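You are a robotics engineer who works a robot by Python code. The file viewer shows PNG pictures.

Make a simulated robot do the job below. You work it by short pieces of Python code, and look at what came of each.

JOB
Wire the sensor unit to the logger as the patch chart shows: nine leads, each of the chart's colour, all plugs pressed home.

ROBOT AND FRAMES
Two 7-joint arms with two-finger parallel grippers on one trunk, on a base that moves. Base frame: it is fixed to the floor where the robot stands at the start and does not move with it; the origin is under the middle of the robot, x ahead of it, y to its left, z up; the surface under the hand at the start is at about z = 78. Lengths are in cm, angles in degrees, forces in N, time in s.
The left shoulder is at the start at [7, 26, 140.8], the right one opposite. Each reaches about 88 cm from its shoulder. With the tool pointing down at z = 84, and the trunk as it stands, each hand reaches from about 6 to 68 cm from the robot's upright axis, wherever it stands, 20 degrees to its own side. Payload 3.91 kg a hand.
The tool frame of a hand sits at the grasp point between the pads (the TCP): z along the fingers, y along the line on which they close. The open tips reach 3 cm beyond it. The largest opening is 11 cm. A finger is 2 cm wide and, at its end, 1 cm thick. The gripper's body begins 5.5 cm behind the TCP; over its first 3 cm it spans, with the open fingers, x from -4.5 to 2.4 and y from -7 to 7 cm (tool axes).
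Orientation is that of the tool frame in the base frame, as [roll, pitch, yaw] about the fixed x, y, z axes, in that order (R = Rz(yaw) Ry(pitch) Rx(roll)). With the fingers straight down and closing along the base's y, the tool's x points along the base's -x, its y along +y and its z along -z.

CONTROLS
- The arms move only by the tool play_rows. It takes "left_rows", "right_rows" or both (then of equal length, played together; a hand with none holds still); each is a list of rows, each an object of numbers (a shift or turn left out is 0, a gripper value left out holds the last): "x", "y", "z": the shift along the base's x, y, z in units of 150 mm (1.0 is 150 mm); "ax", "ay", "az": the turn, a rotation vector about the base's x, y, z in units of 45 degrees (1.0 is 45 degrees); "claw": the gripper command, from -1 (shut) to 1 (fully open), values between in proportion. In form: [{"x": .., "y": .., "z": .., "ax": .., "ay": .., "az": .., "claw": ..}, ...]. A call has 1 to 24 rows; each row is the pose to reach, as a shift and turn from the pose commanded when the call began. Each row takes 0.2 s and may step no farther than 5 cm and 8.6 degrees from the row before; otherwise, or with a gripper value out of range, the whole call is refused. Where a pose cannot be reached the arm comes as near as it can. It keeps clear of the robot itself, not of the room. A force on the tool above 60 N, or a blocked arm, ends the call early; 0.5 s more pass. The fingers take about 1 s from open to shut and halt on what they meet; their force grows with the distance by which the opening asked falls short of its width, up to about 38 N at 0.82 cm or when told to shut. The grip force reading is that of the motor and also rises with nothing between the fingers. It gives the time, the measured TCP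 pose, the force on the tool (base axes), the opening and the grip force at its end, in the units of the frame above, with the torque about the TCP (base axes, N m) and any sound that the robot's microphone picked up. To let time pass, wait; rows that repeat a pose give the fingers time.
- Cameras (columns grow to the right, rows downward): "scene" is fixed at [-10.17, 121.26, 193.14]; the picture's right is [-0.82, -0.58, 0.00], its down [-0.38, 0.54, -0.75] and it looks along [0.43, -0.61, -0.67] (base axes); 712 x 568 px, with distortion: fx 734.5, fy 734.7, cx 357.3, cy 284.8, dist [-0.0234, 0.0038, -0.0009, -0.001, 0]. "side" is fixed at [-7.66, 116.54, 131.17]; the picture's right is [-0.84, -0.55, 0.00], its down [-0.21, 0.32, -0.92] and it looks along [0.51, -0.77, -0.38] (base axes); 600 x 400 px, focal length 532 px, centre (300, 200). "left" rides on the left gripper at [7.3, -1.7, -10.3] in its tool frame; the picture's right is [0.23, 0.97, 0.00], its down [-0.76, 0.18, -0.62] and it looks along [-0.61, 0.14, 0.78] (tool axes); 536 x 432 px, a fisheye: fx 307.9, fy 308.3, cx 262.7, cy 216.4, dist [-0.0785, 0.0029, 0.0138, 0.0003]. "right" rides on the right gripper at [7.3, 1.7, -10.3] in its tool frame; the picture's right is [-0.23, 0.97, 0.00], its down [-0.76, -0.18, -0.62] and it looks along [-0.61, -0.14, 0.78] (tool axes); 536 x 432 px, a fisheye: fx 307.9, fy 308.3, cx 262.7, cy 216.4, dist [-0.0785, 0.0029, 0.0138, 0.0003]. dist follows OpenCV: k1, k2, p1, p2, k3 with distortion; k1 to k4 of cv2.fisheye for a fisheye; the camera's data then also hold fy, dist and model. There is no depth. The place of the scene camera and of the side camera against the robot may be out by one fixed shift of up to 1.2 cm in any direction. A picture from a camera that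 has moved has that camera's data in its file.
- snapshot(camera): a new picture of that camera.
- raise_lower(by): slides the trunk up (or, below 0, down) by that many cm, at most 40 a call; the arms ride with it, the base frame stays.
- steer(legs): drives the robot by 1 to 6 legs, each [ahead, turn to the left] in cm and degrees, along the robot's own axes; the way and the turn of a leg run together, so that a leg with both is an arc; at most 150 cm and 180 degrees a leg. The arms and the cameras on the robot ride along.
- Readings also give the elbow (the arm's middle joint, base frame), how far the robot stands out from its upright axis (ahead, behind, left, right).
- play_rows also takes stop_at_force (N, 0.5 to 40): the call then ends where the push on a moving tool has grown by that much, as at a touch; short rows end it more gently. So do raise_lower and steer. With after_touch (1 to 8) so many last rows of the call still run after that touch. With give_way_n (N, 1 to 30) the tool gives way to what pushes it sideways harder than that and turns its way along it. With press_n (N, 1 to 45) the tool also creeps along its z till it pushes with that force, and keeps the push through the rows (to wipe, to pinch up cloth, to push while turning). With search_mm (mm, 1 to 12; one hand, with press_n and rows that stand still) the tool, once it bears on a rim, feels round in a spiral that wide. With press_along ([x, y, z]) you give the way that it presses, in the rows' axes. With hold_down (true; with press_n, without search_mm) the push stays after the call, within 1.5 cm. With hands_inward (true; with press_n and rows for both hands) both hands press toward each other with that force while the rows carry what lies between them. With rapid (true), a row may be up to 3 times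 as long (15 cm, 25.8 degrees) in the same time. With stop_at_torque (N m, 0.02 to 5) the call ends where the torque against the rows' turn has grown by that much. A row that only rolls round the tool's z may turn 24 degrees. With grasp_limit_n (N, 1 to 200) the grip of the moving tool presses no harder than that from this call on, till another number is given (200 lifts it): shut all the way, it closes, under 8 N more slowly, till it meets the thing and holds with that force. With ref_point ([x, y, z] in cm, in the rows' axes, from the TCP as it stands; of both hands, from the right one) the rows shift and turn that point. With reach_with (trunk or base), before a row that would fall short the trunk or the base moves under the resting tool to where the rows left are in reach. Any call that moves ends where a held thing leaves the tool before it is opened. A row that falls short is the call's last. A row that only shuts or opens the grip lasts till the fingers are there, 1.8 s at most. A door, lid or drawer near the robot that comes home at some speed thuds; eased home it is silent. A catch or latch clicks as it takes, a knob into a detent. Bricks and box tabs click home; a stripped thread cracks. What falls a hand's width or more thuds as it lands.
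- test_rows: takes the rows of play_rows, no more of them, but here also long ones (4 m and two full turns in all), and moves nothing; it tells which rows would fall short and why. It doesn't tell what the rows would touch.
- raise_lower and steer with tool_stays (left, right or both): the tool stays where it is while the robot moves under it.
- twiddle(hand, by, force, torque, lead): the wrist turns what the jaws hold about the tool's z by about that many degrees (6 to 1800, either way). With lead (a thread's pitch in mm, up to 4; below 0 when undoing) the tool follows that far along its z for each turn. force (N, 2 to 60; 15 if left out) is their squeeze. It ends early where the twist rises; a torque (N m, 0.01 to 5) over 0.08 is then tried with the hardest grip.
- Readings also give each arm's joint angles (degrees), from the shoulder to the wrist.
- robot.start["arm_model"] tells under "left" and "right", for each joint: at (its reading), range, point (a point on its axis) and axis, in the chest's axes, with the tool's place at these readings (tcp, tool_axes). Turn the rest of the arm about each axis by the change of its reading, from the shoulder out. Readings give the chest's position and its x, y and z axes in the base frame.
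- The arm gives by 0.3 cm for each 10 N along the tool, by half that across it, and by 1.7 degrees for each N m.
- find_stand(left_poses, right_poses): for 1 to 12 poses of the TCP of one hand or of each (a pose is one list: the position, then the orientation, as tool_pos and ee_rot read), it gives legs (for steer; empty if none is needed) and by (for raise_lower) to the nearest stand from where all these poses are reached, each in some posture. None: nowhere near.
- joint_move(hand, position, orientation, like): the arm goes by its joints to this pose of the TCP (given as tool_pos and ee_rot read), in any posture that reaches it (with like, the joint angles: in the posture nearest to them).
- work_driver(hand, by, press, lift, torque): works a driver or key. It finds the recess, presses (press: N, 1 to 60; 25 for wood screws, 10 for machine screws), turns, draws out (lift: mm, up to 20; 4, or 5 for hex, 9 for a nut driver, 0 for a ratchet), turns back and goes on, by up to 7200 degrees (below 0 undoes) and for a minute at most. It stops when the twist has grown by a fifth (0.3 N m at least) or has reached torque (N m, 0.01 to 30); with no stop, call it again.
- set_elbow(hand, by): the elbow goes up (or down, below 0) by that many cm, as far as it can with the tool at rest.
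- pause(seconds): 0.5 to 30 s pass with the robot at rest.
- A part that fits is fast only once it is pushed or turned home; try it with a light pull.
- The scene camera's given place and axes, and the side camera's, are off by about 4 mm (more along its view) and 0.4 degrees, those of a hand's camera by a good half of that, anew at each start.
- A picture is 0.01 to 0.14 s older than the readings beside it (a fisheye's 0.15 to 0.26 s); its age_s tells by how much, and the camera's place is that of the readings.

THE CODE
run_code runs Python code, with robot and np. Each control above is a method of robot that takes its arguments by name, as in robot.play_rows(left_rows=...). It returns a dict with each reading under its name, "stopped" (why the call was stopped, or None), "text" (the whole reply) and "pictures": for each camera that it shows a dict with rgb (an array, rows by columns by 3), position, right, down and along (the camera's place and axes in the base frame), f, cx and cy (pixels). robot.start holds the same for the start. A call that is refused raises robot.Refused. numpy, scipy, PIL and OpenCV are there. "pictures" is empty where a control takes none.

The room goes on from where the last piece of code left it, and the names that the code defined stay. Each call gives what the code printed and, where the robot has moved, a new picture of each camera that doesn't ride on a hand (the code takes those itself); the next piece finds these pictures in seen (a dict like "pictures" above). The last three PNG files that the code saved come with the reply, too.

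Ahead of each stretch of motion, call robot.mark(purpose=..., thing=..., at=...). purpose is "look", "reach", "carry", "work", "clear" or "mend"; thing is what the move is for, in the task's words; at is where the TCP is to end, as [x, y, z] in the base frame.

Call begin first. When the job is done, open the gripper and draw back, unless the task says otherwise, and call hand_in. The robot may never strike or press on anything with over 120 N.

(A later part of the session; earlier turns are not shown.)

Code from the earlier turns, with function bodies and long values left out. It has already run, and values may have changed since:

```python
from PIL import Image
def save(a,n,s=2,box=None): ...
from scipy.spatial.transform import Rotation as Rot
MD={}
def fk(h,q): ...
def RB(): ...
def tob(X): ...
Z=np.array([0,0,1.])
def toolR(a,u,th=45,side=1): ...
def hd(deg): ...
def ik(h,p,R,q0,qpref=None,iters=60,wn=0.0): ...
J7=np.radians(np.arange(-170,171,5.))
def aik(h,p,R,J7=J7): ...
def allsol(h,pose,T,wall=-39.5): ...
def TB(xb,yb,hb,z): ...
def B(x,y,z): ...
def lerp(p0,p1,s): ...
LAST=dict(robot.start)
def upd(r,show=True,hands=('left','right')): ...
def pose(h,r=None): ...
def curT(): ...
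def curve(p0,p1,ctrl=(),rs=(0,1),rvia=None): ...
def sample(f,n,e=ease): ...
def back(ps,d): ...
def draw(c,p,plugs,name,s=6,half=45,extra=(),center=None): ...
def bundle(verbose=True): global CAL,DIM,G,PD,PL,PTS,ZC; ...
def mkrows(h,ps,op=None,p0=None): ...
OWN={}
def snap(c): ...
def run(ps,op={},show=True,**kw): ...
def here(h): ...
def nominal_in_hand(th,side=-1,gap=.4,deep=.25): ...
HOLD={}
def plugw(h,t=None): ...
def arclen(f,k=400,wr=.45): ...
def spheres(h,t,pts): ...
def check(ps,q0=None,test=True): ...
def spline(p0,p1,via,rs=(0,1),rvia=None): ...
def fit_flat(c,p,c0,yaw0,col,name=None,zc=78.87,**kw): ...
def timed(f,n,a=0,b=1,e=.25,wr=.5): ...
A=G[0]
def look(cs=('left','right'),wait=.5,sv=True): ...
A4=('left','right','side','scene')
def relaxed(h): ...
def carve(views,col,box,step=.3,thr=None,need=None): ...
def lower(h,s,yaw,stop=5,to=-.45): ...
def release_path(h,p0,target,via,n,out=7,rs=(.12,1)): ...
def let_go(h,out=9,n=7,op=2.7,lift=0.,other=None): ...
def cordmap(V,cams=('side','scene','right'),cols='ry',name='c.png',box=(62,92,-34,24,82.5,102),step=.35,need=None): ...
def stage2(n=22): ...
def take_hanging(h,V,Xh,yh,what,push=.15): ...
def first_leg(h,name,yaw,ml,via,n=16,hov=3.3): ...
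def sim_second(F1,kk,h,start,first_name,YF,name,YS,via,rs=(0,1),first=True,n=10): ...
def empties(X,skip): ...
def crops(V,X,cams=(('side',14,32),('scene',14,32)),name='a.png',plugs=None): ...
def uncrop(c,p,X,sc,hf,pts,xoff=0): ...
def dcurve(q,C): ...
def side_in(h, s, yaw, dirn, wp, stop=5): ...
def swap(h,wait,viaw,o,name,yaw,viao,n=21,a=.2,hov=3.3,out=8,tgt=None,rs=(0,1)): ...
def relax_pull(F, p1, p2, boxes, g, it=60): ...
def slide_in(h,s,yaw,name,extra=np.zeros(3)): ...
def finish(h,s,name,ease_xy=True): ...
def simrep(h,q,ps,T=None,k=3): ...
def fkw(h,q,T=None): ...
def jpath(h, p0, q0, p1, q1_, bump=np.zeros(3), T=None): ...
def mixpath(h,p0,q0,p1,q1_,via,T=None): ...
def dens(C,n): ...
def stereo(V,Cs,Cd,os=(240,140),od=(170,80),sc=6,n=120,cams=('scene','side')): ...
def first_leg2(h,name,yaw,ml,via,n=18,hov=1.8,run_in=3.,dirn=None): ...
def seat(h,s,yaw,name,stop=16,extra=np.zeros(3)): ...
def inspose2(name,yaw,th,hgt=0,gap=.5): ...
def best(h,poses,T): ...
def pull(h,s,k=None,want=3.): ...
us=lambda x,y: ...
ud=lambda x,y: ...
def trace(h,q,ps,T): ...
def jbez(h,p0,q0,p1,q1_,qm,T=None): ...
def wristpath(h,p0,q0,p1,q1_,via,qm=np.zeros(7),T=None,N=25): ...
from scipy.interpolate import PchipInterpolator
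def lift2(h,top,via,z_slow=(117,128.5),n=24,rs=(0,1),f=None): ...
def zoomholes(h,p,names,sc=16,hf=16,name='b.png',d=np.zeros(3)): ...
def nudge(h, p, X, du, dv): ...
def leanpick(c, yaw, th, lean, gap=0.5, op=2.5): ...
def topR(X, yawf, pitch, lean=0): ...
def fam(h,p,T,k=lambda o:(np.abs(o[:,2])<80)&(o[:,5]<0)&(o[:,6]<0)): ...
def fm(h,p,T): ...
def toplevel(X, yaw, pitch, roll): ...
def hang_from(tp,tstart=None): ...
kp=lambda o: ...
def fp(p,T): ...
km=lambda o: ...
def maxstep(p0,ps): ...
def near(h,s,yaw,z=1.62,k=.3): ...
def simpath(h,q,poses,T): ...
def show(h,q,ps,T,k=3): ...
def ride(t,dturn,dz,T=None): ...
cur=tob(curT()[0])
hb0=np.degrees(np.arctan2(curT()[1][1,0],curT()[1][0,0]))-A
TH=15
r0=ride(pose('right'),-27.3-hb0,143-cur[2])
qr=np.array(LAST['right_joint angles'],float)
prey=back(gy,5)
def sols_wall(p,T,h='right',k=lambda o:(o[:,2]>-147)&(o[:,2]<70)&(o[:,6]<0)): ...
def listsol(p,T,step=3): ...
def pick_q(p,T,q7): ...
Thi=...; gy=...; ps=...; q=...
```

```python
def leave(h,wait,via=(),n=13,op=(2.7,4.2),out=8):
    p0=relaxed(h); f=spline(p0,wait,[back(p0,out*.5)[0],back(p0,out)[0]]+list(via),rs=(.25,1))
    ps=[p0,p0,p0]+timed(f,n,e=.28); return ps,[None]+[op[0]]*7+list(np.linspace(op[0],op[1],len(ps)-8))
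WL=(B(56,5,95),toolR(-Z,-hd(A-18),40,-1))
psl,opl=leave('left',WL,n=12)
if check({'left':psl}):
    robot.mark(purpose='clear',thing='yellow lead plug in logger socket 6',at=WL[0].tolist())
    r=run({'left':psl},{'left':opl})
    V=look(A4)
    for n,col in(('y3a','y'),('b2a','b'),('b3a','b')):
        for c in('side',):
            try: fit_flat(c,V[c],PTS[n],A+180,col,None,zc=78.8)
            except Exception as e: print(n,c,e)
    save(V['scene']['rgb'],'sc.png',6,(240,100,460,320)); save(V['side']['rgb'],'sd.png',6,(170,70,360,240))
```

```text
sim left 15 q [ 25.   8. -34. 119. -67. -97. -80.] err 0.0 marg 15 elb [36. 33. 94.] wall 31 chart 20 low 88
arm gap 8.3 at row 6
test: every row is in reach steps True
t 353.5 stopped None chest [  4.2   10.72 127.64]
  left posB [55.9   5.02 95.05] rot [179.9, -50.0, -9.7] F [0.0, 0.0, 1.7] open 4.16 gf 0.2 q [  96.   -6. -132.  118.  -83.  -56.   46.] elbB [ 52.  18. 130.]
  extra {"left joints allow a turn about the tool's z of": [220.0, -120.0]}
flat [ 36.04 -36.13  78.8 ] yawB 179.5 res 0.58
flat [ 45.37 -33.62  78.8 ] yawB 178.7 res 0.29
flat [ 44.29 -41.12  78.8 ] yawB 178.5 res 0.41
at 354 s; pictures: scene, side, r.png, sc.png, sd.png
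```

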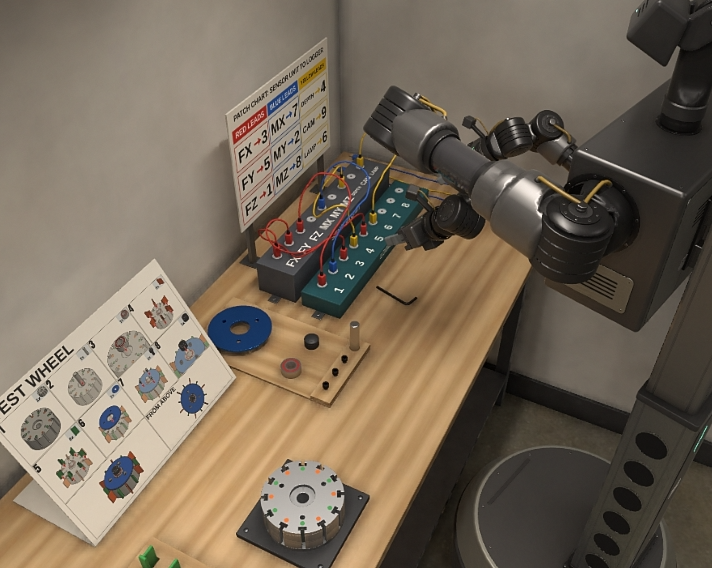

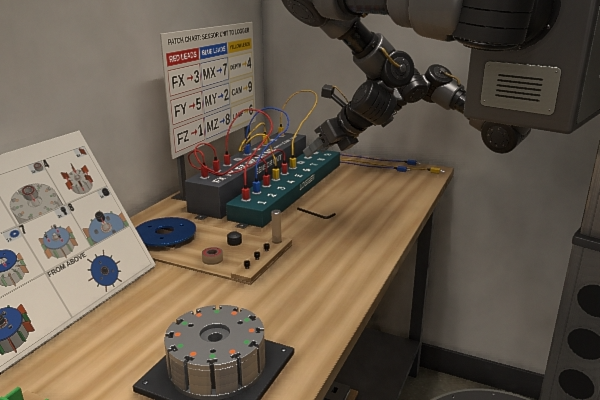

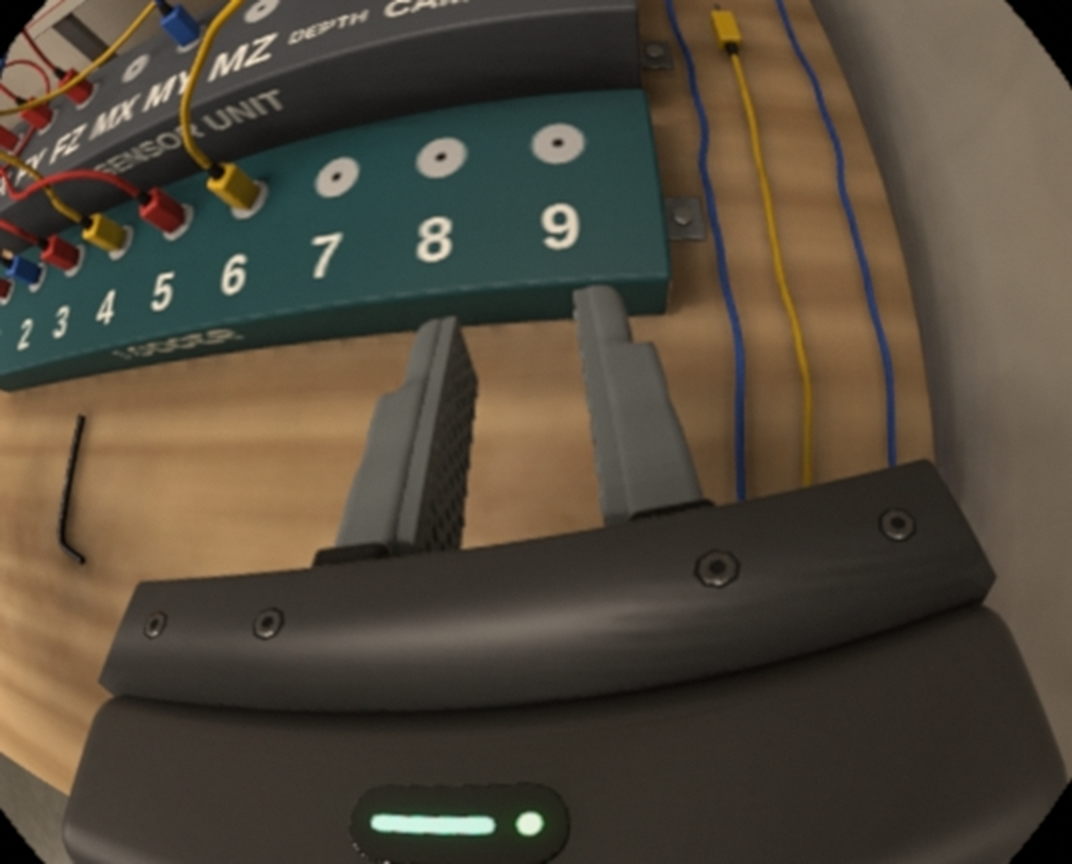

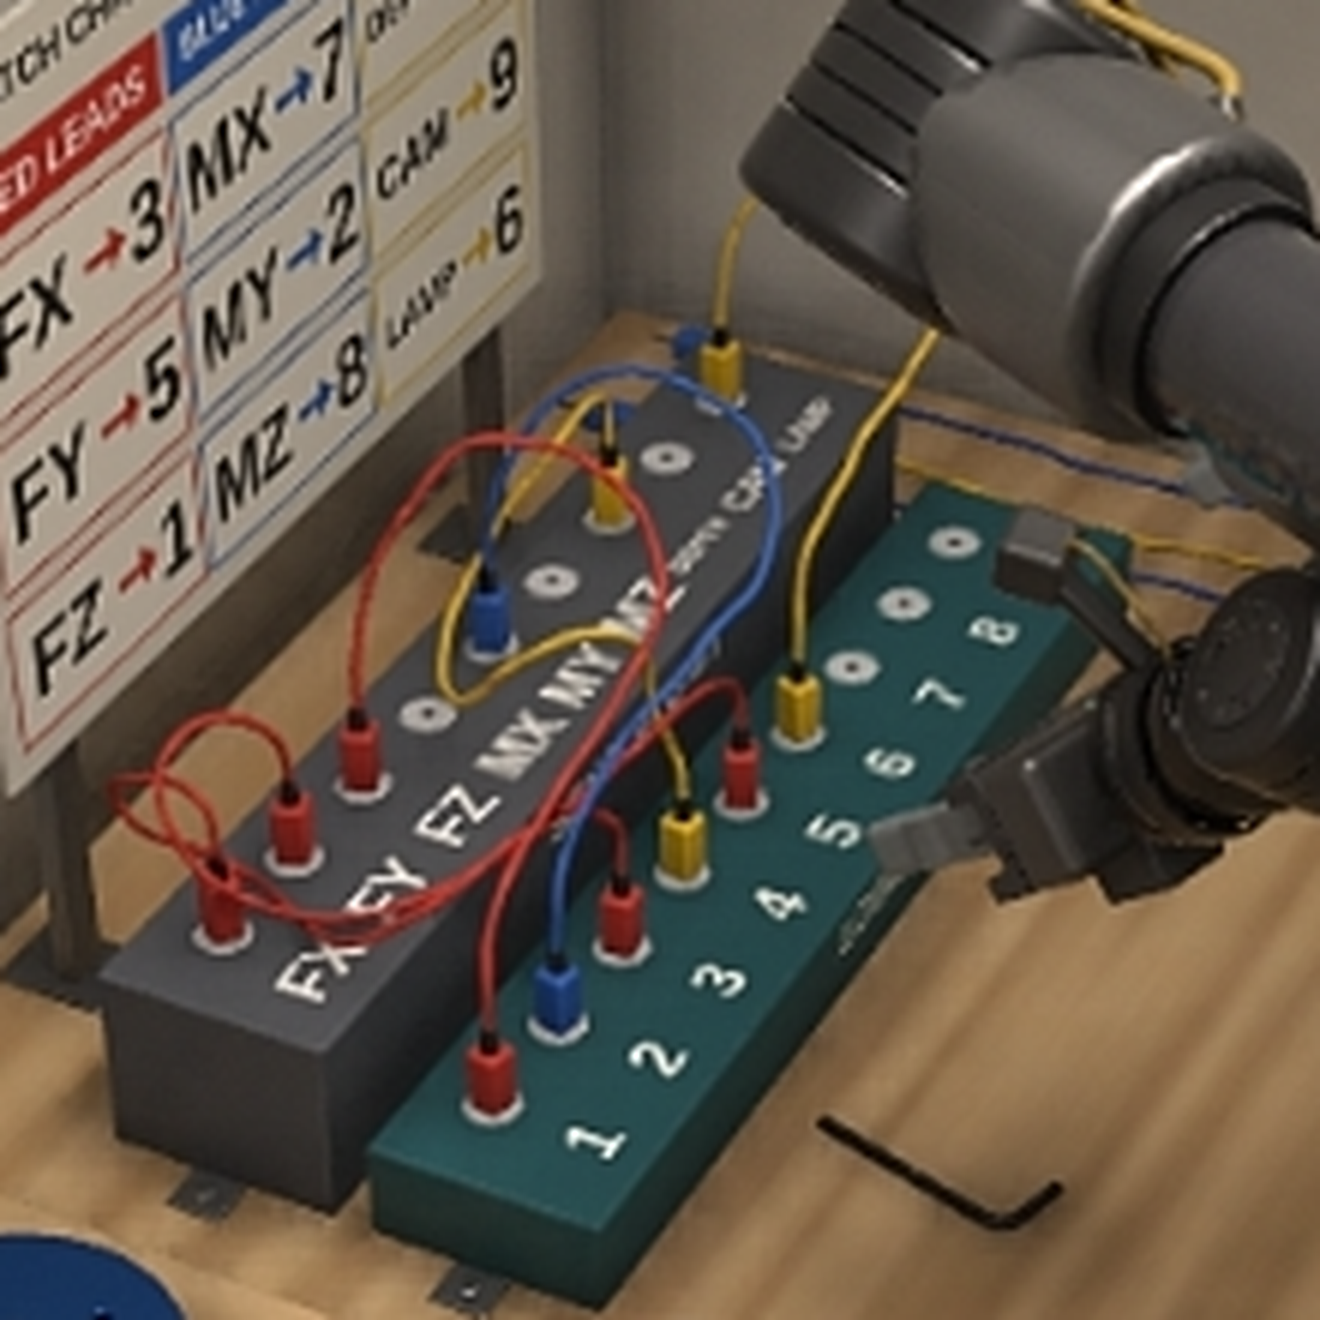

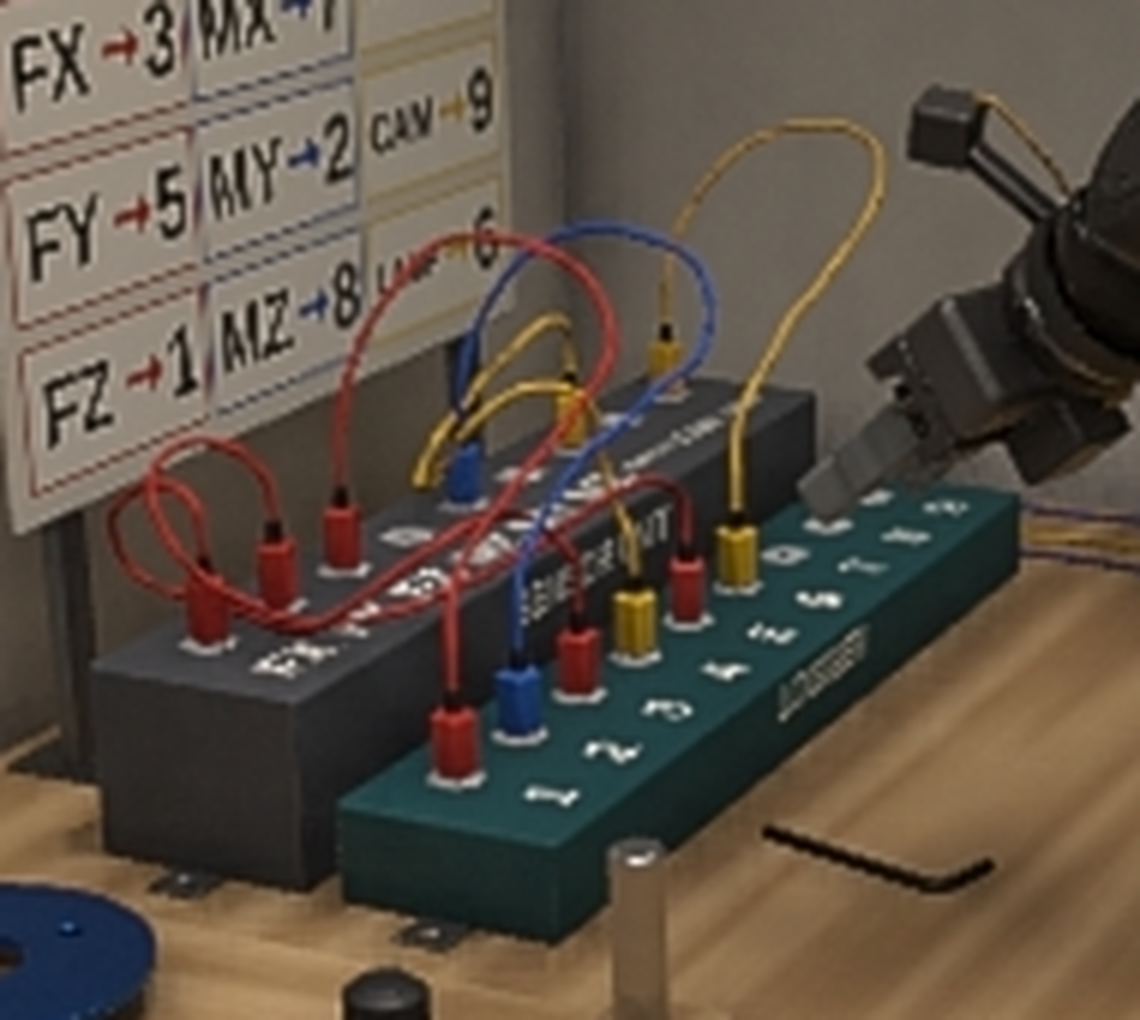

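```python
def state():
    T=curT(); out='chest %s heading %.1f'%(tob(T[0]).round(1),np.degrees(np.arctan2(T[1][1,0],T[1][0,0]))-A)
    q=np.array(LAST['right_joint angles'],float); pts=tob(fk('right',q)[2]@T[1].T+T[0]); sp=spheres('right',pose('right'),pts)
    print(out,'| right q',q.round(0),'elbow',pts[3].round(0),'j5',pts[4].round(0),'wall arm %.1f hand %.1f'%((sp[7:,1]-sp[7:,3]).min()+46,(sp[:7,1]-sp[:7,3]).min()+46))
robot.mark(purpose='reach',thing='yellow lead (CAM to 9), first plug',at=leanpick(PTS['y3a'],A+180,15,10)[0].tolist())
r=upd(robot.steer(legs=[[0,-11.5]],tool_stays='right')); OWN.clear(); print(r['stopped']); state()
r=upd(robot.raise_lower(by=15.5,tool_stays='right')); OWN.clear(); print(r['stopped']); state()
```

```text
t 356.6 stopped None chest [  4.3   10.71 127.47]
  left posB [53.6 -5.3 95.1] rot [179.9, -49.9, -21.7] F [-0.9, 0.4, 0.3] open 4.16 gf 0.0 q [  96.   -6. -132.  118.  -83.  -56.   45.] elbB [ 53.   8. 129.]
  right posB [ 57.25 -26.58  91.95] rot [-179.5, -48.1, 16.2] F [0.0, -0.5, 0.3] open 2.69 gf 0.1 q [  30.    6.  -14.   89.  -55.  -56. -139.] elbB [ 16. -28.  97.]
None
chest [  4.3  10.7 127.5] heading -27.4 | right q [  30.    6.  -14.   89.  -55.  -56. -139.] elbow [ 16. -28.  96.] j5 [ 37. -34. 104.] wall arm 7.4 hand 11.0
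t 359.6 stopped None chest [  4.2   10.81 142.64]
  left posB [ 53.56  -5.25 110.6 ] rot [179.9, -49.9, -21.7] F [0.3, 0.4, 0.5] open 4.16 gf 0.0 q [  96.   -6. -132.  119.  -83.  -56.   45.] elbB [ 53.   8. 144.]
  right posB [ 57.28 -26.58  91.9 ] rot [-179.5, -48.1, 16.1] F [-0.3, 1.4, 0.4] open 2.69 gf 0.1 q [  25.    7.  -24.   67.  -27.  -34. -162.] elbB [ 13. -27. 109.]
None
chest [  4.2  10.8 142.6] heading -27.4 | right q [  25.    7.  -24.   67.  -27.  -34. -162.] elbow [ 13. -27. 110.] j5 [ 36. -31. 106.] wall arm 10.2 hand 11.0
at 360 s; pictures: scene, side
```

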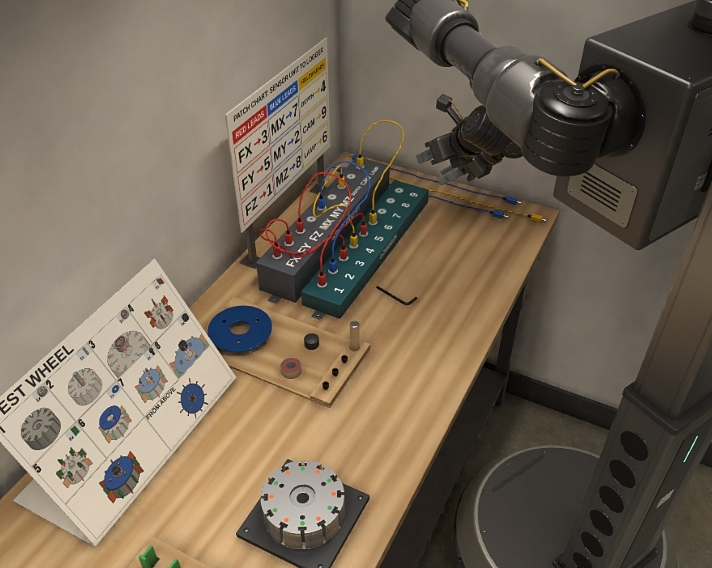

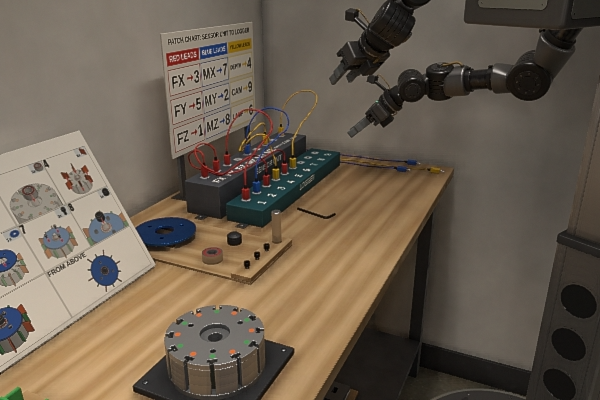

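```python
V={c:snap(c) for c in('scene','side')}; EST={}
for n,col in(('y3a','y'),('b2a','b'),('b3a','b')): EST[n]=fit_flat('scene',V['scene'],PTS[n],A+180,col,None,zc=78.8)
cc,yw=EST['y3a']; TH=15; LEAN=10
g=leanpick(cc,yw,TH,LEAN); pre=back(g,4.5); T=curT()
listsol(pre,T,5)
q0=np.array(LAST['right_joint angles'],float); qpre=pick_q(pre,T,-150)
ps=timed(jbez('right',here('right'),q0,pre,qpre,[0,0,0,4,0,0,0]),14,e=.3,wr=.6)
def worst(ps,T,k=2):
    out=[]
    for p in ps[::-1][::k][::-1]:
        o=sols_wall(p,T); out.append('%.1f'%o[:,8].min() if len(o) else 'x')
    print('worst wall',out)
worst(ps,T); show('right',q0,ps,T,2); print(check({'right':ps}))
```

```text
flat [ 35.97 -36.4   78.8 ] yawB 180.3 res 1.04
flat [ 45.34 -33.58  78.8 ] yawB 178.7 res 0.18
flat [ 44.17 -41.21  78.8 ] yawB 177.8 res 0.19
   [  24    5  -14   64  -25  -99 -171] m1 wall 8.2 [ 13. -26. 109. -33.]
   [  25    4  -12   63  -34  -99 -164] m8 wall 7.2 [ 14. -26. 110. -34.]
   [  26    4  -11   60  -43  -99 -156] m16 wall 6.3 [ 15. -26. 110. -35.]
   [  28    4  -10   58  -52  -98 -148] m16 wall 5.4 [ 15. -27. 111. -36.]
   [  29    5  -10   55  -60  -97 -141] m18 wall 4.6 [ 16. -28. 111. -37.]
   [  32    5  -11   51  -67  -95 -134] m17 wall 3.9 [ 17. -28. 112. -37.]
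   [  34    6  -14   47  -73  -92 -126] m10 wall 3.2 [ 18. -29. 113. -38.]
   [  37    7  -20   44  -78  -87 -119] m5 wall 2.8 [ 19. -30. 114. -38.]
   [  40    9  -29   41  -82  -78 -111] m2 wall 2.7 [ 20. -31. 116. -39.]
   [  45   10  -42   39  -83  -66 -104] m0 wall 3.1 [ 21. -32. 117. -38.]
   [ 49  11 -59  39 -83 -52 -96] m0 wall 4.2 [ 22. -33. 119. -37.]
   [ 54  12 -77  41 -81 -36 -88] m2 wall 5.8 [ 24. -34. 121. -35.]
   [ 59  11 -94  44 -77 -22 -81] m6 wall 5.5 [ 25. -34. 123. -34.]
   [  64   10 -109   48  -72  -10  -74] m11 wall 5.5 [ 26. -34. 125. -32.]
   [  68    9 -123   52  -66    0  -66] m18 wall 5.8 [ 27. -34. 127. -31.]
   [  71    6 -135   55  -59    7  -58] m11 wall 6.4 [ 29. -33. 128. -30.]
   [  74    3 -146   58  -51   13  -51] m1 wall 7.3 [ 30. -32. 130. -29.]
worst wall ['0.4', '0.2', '0.6', '1.6', '3.3', '2.8', '2.7']
  1 [ 57. -27.  92.] [  26    9  -29   68  -28  -35 -157] e0.0 m15 elb [ 13. -28. 110.] j5 [ 36. -31. 106.] wall 9.7
  3 [ 54. -28.  90.] [  28    9  -27   68  -34  -46 -152] e0.0 m20 elb [ 14. -29. 111.] j5 [ 37. -33. 107.] wall 8.7
  5 [ 51. -30.  89.] [  29    9  -25   66  -42  -59 -146] e0.0 m25 elb [ 14. -29. 111.] j5 [ 37. -34. 108.] wall 7.3
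  7 [ 47. -32.  87.] [  29    8  -20   63  -51  -71 -142] e0.0 m29 elb [ 15. -29. 111.] j5 [ 37. -35. 108.] wall 6.1
  9 [ 42. -34.  86.] [  30    6  -15   58  -58  -84 -140] e0.0 m26 elb [ 16. -28. 111.] j5 [ 37. -36. 107.] wall 5.0
  11 [ 39. -35.  86.] [  30    5  -11   55  -61  -94 -139] e0.0 m20 elb [ 16. -28. 111.] j5 [ 37. -37. 106.] wall 4.5
  13 [ 38. -35.  86.] [  30    5  -10   54  -62  -97 -139] e0.0 m18 elb [ 16. -28. 111.] j5 [ 37. -37. 106.] wall 4.4
sim right 14 q [  30.    5.  -10.   54.  -62.  -97. -139.] err 0.0 marg 14 elb [ 16. -28. 111.] wall 4 chart 32 low 92
arm gap 16.4 at row 0
test: every row is in reach steps True
True
at 360 s; pictures: scene, side
```

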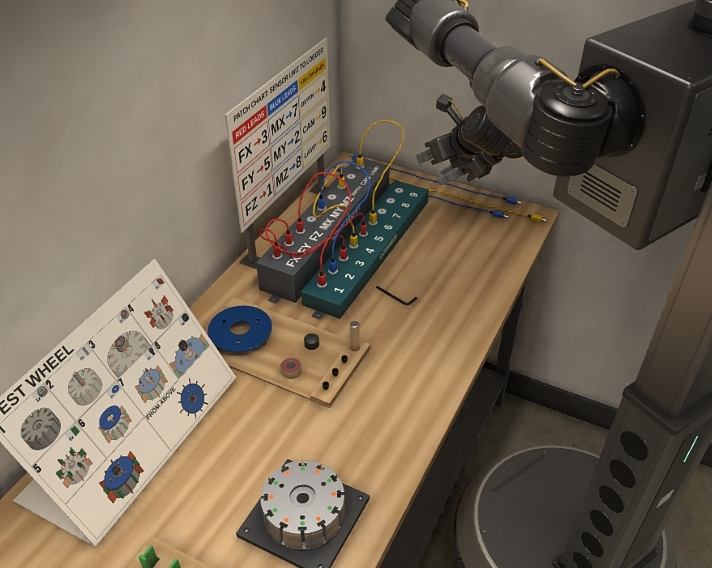

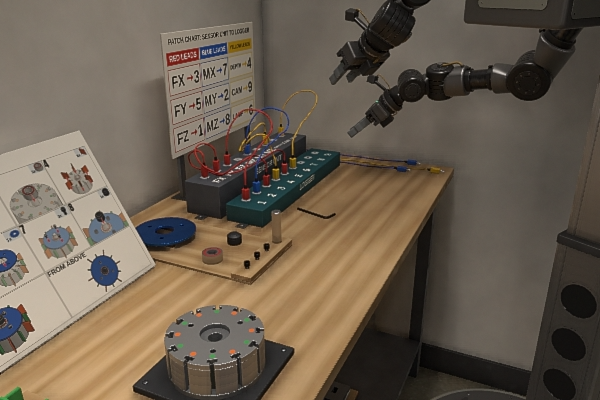

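```python
r=run({'right':ps},{'right':2.5}); state()
V=look(A4); cc,yw=fit_flat('right',V['right'],cc,yw,'y','a.png',zc=78.8,openr=.06)
```

```text
t 362.6 stopped None chest [  4.27  10.72 142.87]
  right posB [ 37.84 -35.22  86.05] rot [169.8, 14.7, 6.2] F [0.2, 0.3, -0.1] open 2.52 gf 0.0 q [  31.    6.  -11.   51.  -67.  -94. -134.] elbB [ 17. -28. 113.]
  extra {"right joints allow a turn about the tool's z of": [360.0, -120.0]}
chest [  4.3  10.7 142.9] heading -27.4 | right q [  31.    6.  -11.   51.  -67.  -94. -134.] elbow [ 17. -29. 112.] j5 [ 37. -37. 106.] wall arm 3.7 hand 4.6
flat [ 36.04 -36.45  78.8 ] yawB 178.7 res 1.12
at 363 s; pictures: scene, side, l.png, r.png, a.png
```

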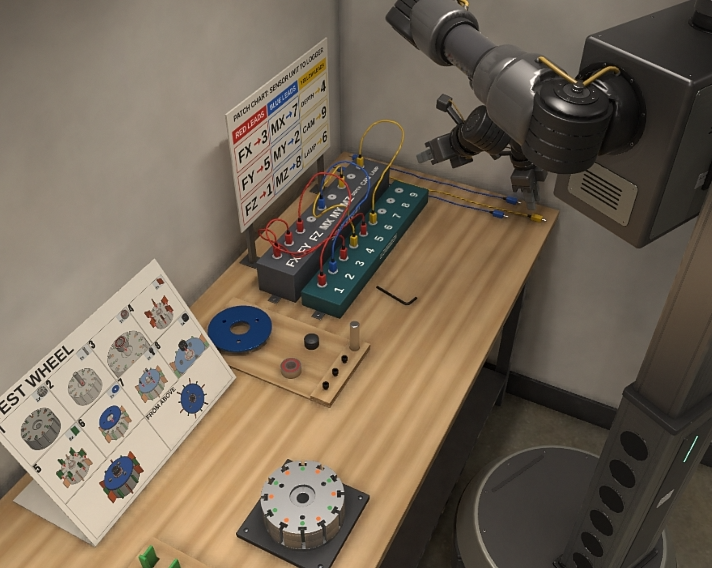

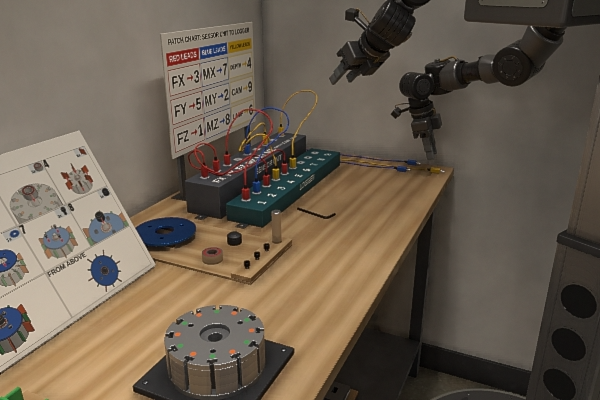

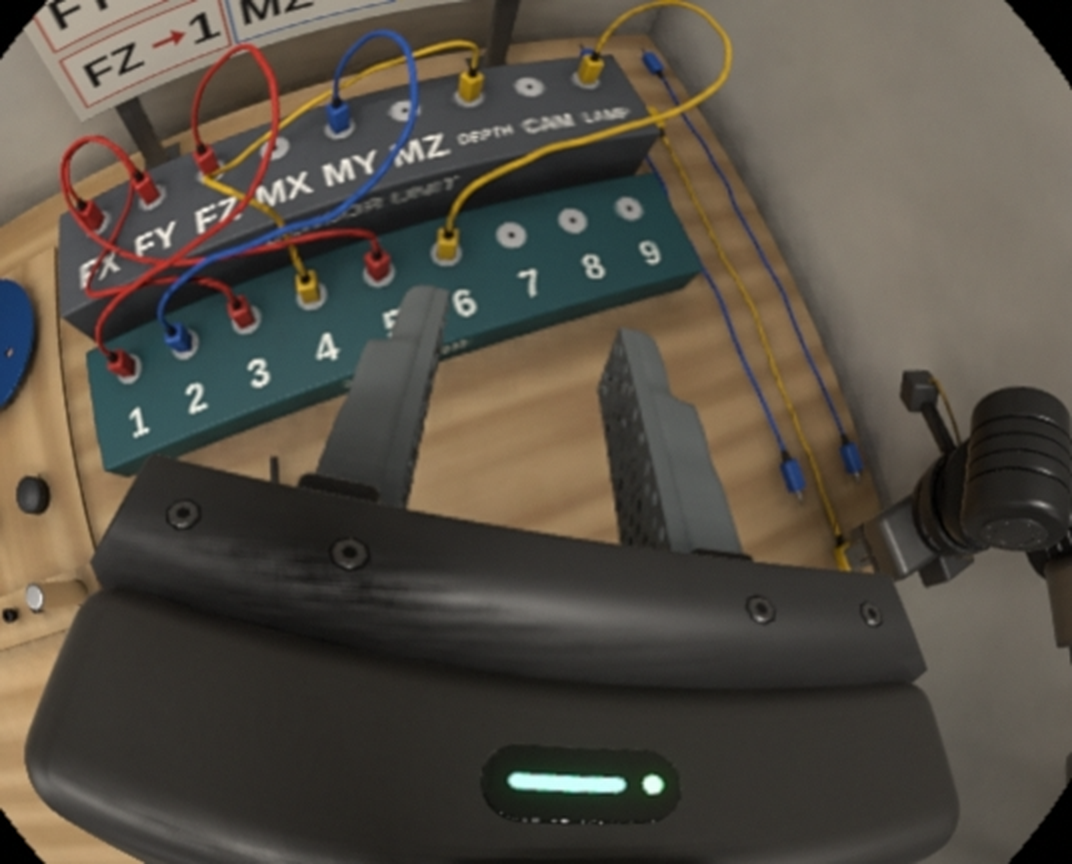

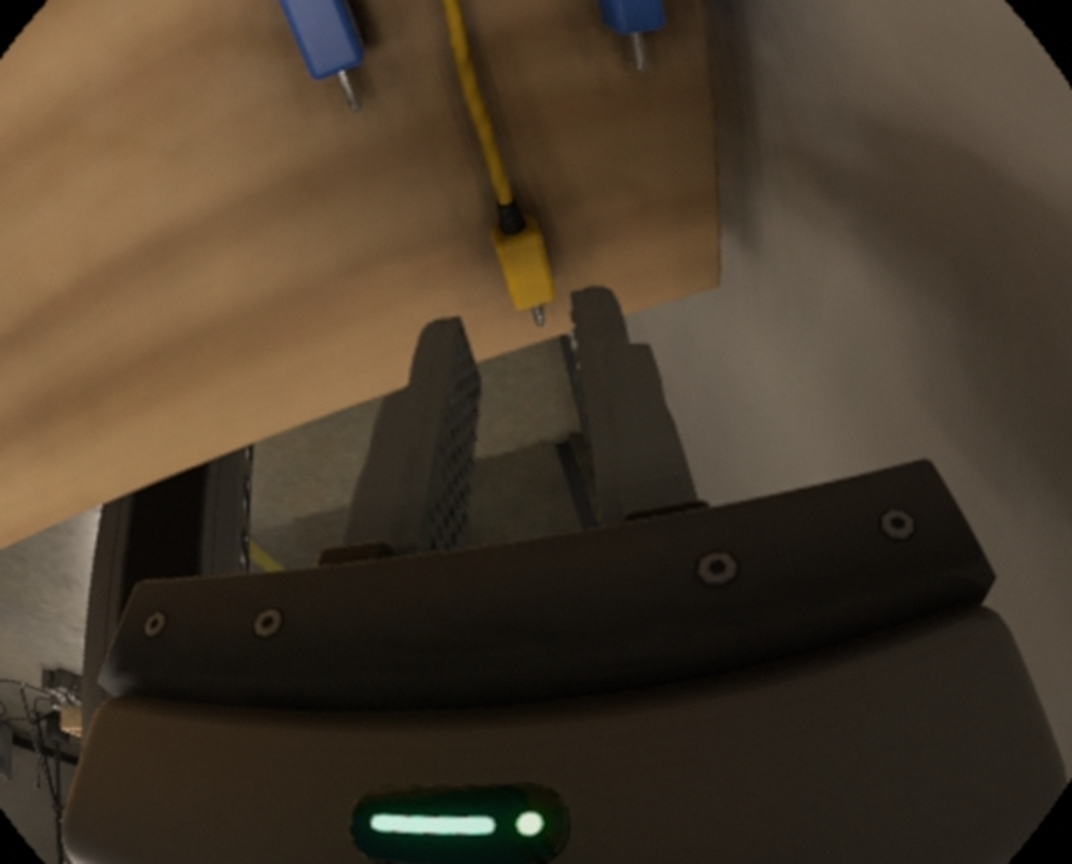

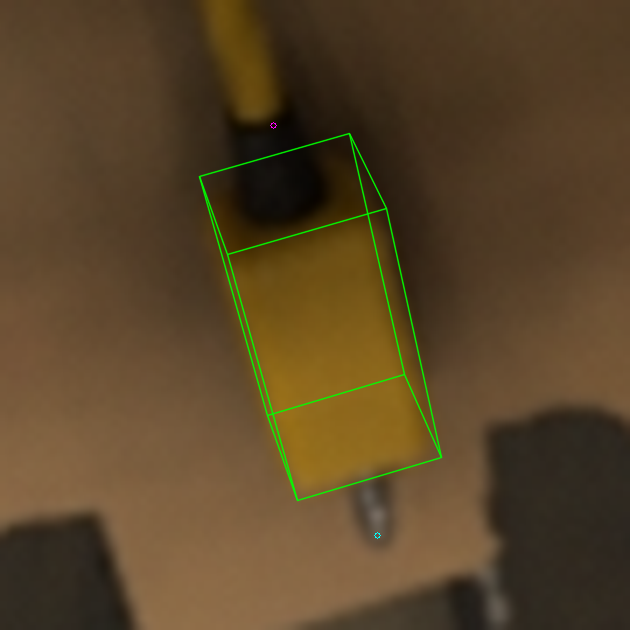

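```python
def lean_nominal(th,lean,op=2.5,gap=.5):
    t=np.radians(th); l=np.radians(lean); d=(.1+(op/2+1)*np.sin(l))/np.cos(l)-.7/np.cos(l)-.7*(np.cos(l)+np.sin(l)-1)*np.cos(l)
    return nominal_in_hand(th,gap=gap,deep=-d-.7)
cc=cc+hd(A+90)*.04
g=leanpick(cc,yw,TH,LEAN); g=(g[0]-Z*.04,g[1])
ps=sample(curve(here('right'),g,[back(g,2.5)[0]],rs=(0,.7)),5)
if check({'right':ps}):
    robot.mark(purpose='reach',thing='yellow lead (CAM to 9), first plug',at=g[0].tolist())
    r=run({'right':ps+[g,g]},{'right':[None]*6+[0]},stop_at_force=10); state(); print(tob(here('right')[0]-g[0]))
    NRp=lean_nominal(TH,LEAN); HOLD['right']=NRp; print(NRp[0],nominal_in_hand(TH,gap=.5,deep=-.1)[0])
    V=look(A4,wait=0); Image.fromarray(np.hstack([draw('right',V['right'],[plugw('right')],None,8,50),draw('side',V['side'],[plugw('right')],None,20,20)])).save('a.png')
```

```text
sim right 5 q [  33.    9.  -24.   44.  -54.  -81. -137.] err 0.0 marg 18 elb [ 17. -30. 113.] wall 4 chart 42 low 87
arm gap 20.3 at row 0
test: every row is in reach steps True
t 365.8 stopped None chest [  4.28  10.72 142.87]
  right posB [ 36.94 -35.95  81.6 ] rot [169.4, 14.7, 4.1] F [0.6, 0.3, 1.0] open 1.25 gf 37.9 q [  33.    9.  -25.   43.  -54.  -81. -138.] elbB [ 17. -30. 113.]
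  extra {'left_mean force': [0.09, 0.11, 0.11], 'right_mean force': [0.25, 0.44, -0.16], "right joints allow a turn about the tool's z of": [360.0, -110.0]}
chest [  4.3  10.7 142.9] heading -27.4 | right q [  33.    9.  -25.   43.  -54.  -81. -138.] elbow [ 17. -30. 113.] j5 [ 37. -37. 103.] wall arm 3.8 hand 3.8
[ 0.05 -0.03 -0.04]
[-0.08  0.    2.96] [-0.15  0.    2.69]
at 366 s; pictures: scene, side, l.png, r.png, a.png
```

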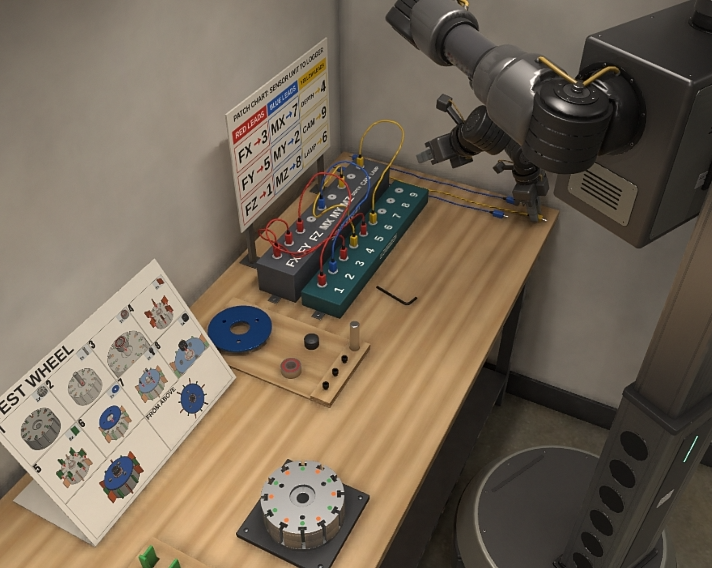

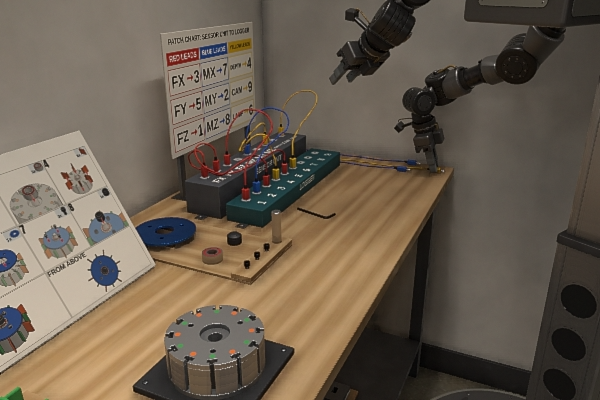

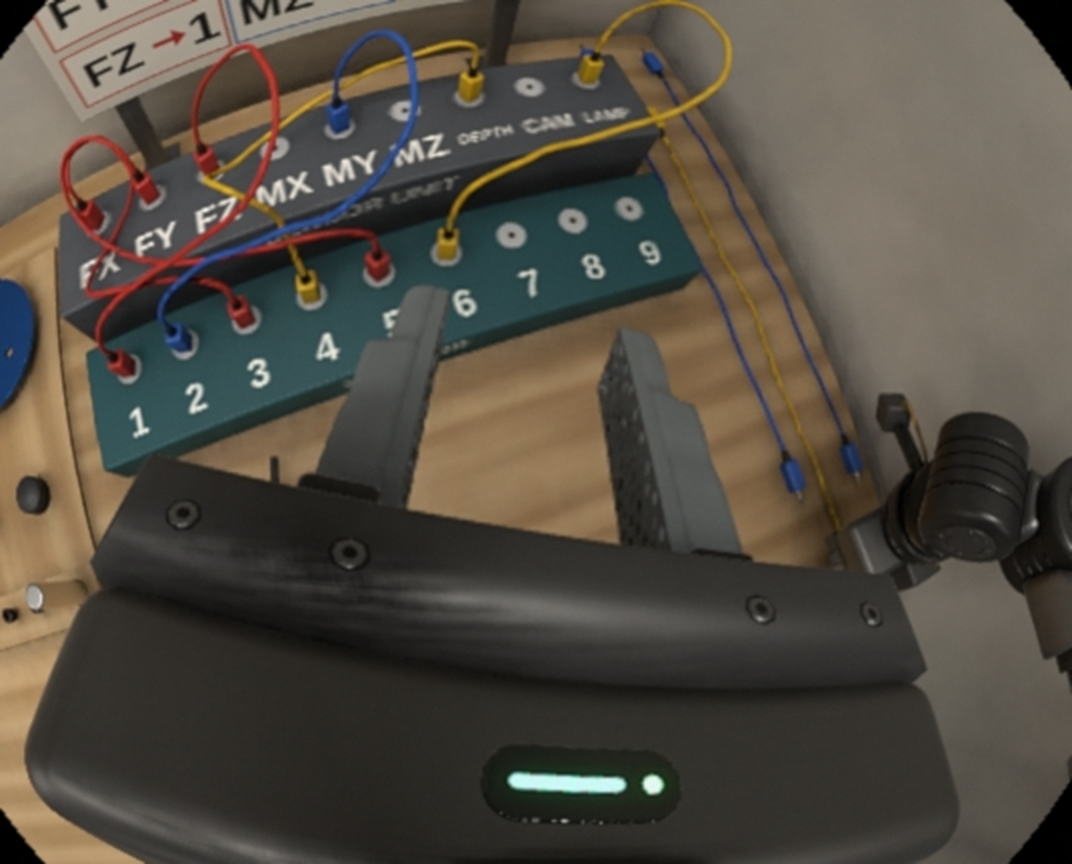

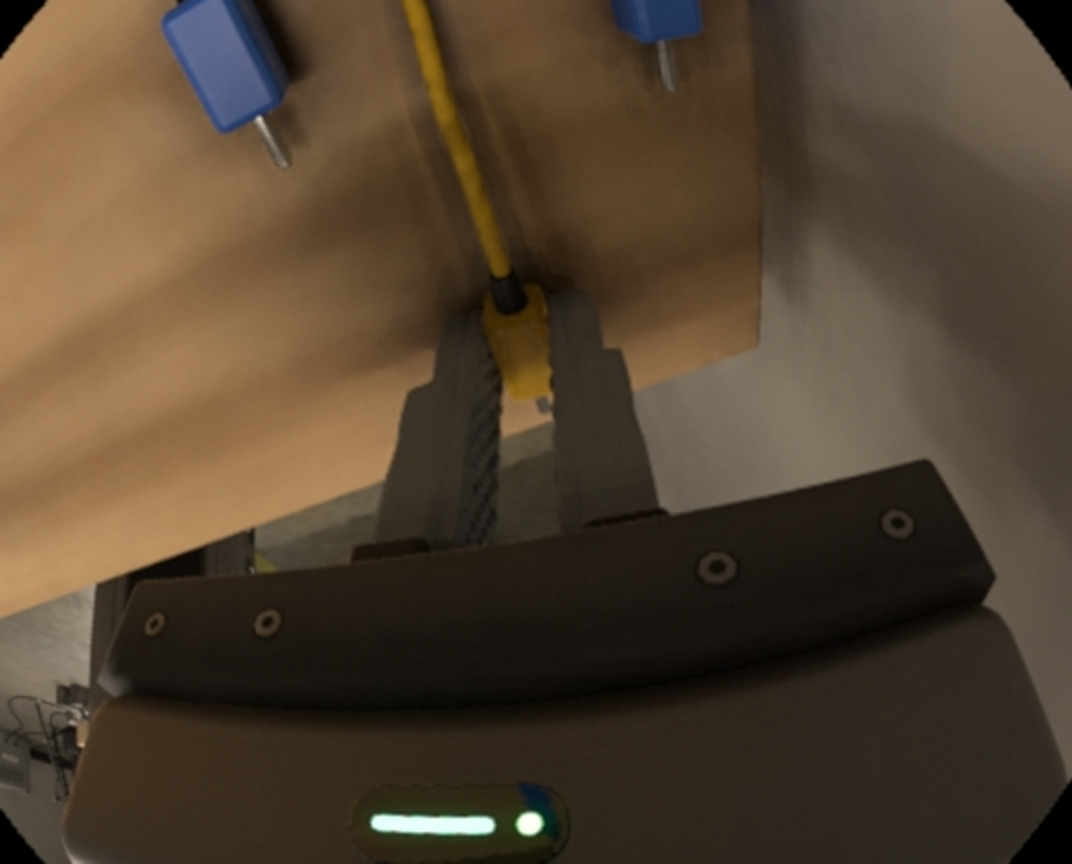

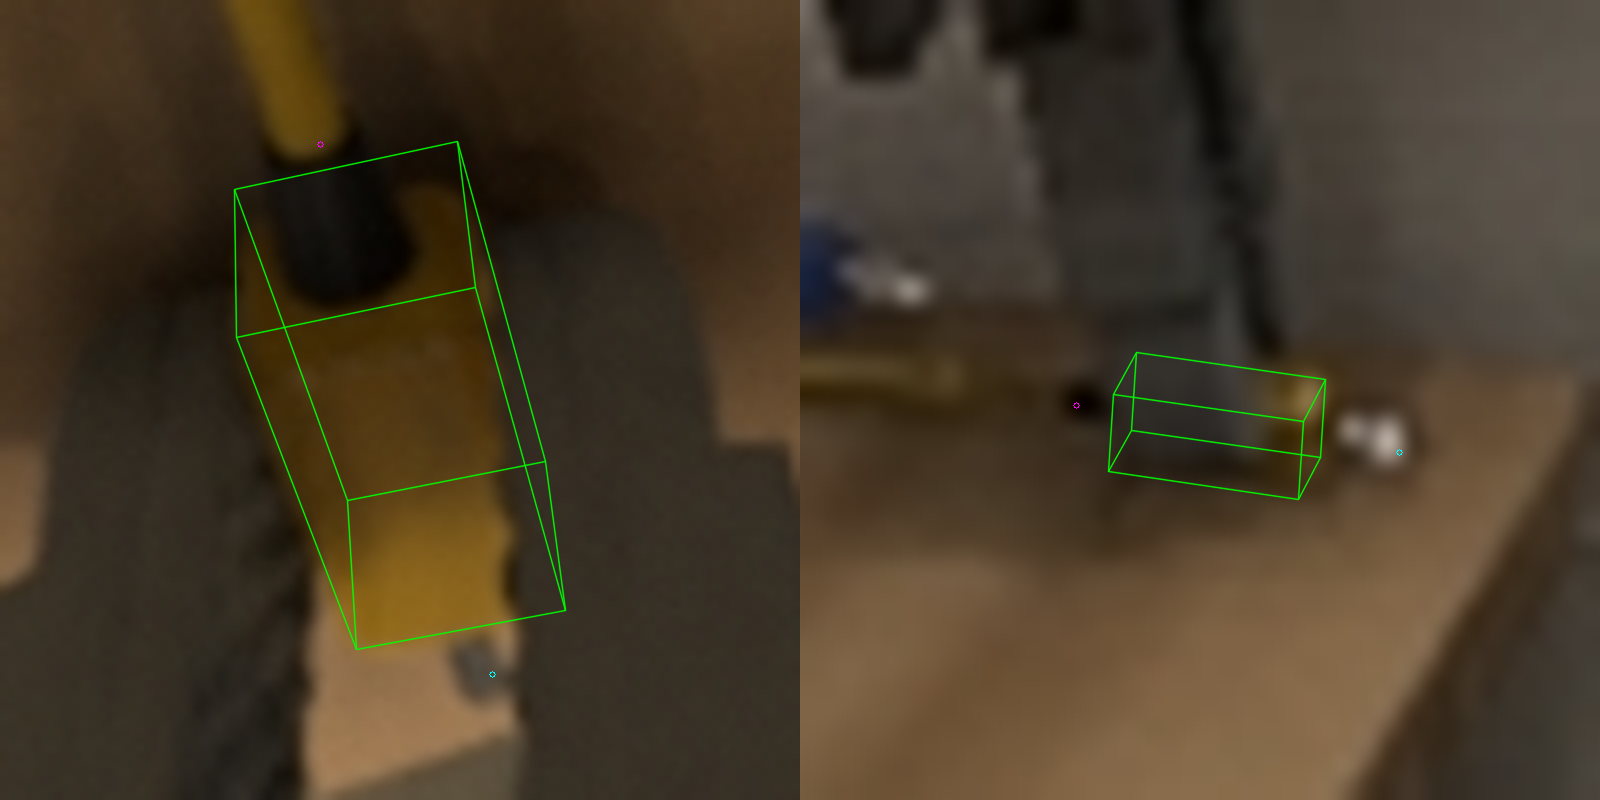

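```python
T=curT(); q0=np.array(LAST['right_joint angles'],float)
TOPR=toplevel((57.5,-15,129),-10,10,-90)
F,X,c,Rp=hang_from(TOPR,(B(45,-30,120),g[1])); print('hang',tob(c),'yawB %.0f'%((np.degrees(np.arctan2(Rp[1,2],Rp[0,2]))-A+60)%90-60))
o=allsol('right',TOPR,T); o=o[(o[:,6]<0)&(np.abs(o[:,2])<70)]; qt=o[np.argmin(np.abs(o[:,2]+32))][:7]; print(qt.round(0))
f=wristpath('right',here('right'),q0,TOPR,qt,[B(38.5,-35,89),B(45,-31,102),B(53,-23,117)],T=T)
g_=arclen(f,200,.5); n=30
u=PchipInterpolator([-1,0,2,18,25,30,31],[0,0,.04,.72,.90,1,1])
psall=[g_(float(u(k))) for k in range(1,n+1)]; print(maxstep(here('right'),psall))
q=show('right',q0,psall,T,2)
Tlo=TB(cur[0],cur[1],-27.4,128); q=show('right',q,[(TOPR[0]+Z*d,TOPR[1]) for d in np.linspace(0,15,8)],T,7)
print(robot.test_rows(right_rows=mkrows('right',psall[1::2]))['text'][:300])
```

```text
hang [ 56.65 -23.51  87.39] yawB -34
[  14.  -15.  -31.  111.   17.  -28. -106.]
(np.float64(2.8863063235825064), np.float64(8.080131698649794))
  1 [ 37. -36.  83.] [  28   12  -25   57  -57  -80 -133] e0.0 m26 elb [ 13. -31. 111.] j5 [ 35. -37. 104.] wall 4.2
  3 [ 37. -36.  85.] [  23   17  -29   73  -54  -76 -129] e0.0 m29 elb [  9. -32. 110.] j5 [ 31. -36. 106.] wall 4.9
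  5 [ 38. -35.  89.] [  18   22  -28   88  -50  -72 -125] e0.0 m34 elb [  5. -33. 110.] j5 [ 28. -35. 109.] wall 5.4
  7 [ 40. -34.  94.] [  15   25  -28   99  -42  -67 -121] e0.0 m42 elb [  2. -34. 110.] j5 [ 26. -35. 111.] wall 5.7
  9 [ 43. -32.  98.] [  13   25  -27  106  -32  -62 -119] e0.0 m37 elb [  1. -34. 110.] j5 [ 24. -33. 113.] wall 6.1
  11 [ 46. -31. 103.] [  12   23  -26  110  -22  -58 -118] e0.0 m33 elb [  1. -32. 109.] j5 [ 24. -31. 114.] wall 7.8
  13 [ 48. -28. 107.] [  11   18  -25  113  -13  -53 -116] e0.0 m31 elb [  2. -29. 108.] j5 [ 25. -29. 114.] wall 10.4
  15 [ 50. -26. 111.] [  10   12  -24  114   -6  -48 -115] e0.0 m30 elb [  4. -26. 107.] j5 [ 26. -26. 115.] wall 11.6
  17 [ 52. -24. 115.] [  10    7  -24  114   -2  -44 -114] e0.0 m29 elb [  5. -23. 106.] j5 [ 27. -23. 115.] wall 13.1
  19 [ 53. -23. 118.] [  10    2  -24  114    2  -41 -113] e0.0 m25 elb [  7. -20. 106.] j5 [ 28. -20. 116.] wall 14.7
  21 [ 54. -21. 120.] [  11   -2  -25  114    5  -38 -112] e0.0 m20 elb [  8. -18. 106.] j5 [ 29. -18. 117.] wall 16.2
  23 [ 55. -19. 123.] [  11   -6  -25  114    7  -35 -111] e0.0 m16 elb [ 10. -15. 107.] j5 [ 30. -16. 118.] wall 17.9
  25 [ 56. -18. 125.] [  13   -8  -29  113   13  -33 -108] e0.0 m15 elb [ 11. -15. 107.] j5 [ 31. -14. 119.] wall 19.7
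  27 [ 57. -16. 128.] [  16   -8  -36  112   22  -30 -104] e0.0 m15 elb [ 13. -15. 108.] j5 [ 33. -11. 120.] wall 21.8
  29 [ 58. -15. 129.] [  19   -8  -40  111   27  -29 -102] e0.0 m15 elb [ 14. -16. 108.] j5 [ 33. -10. 121.] wall 22.9
  0 [ 58. -15. 129.] [  19   -8  -40  111   27  -29 -102] e0.0 m15 elb [ 14. -16. 108.] j5 [ 33. -10. 121.] wall 22.9
  7 [ 58. -15. 144.] [  43   -8  -50  117   53  -54 -111] e0.0 m15 elb [ 26. -21. 117.] j5 [ 36.  -9. 134.] wall 18.6
every row is in reach
at 366 s; pictures: scene, side
```

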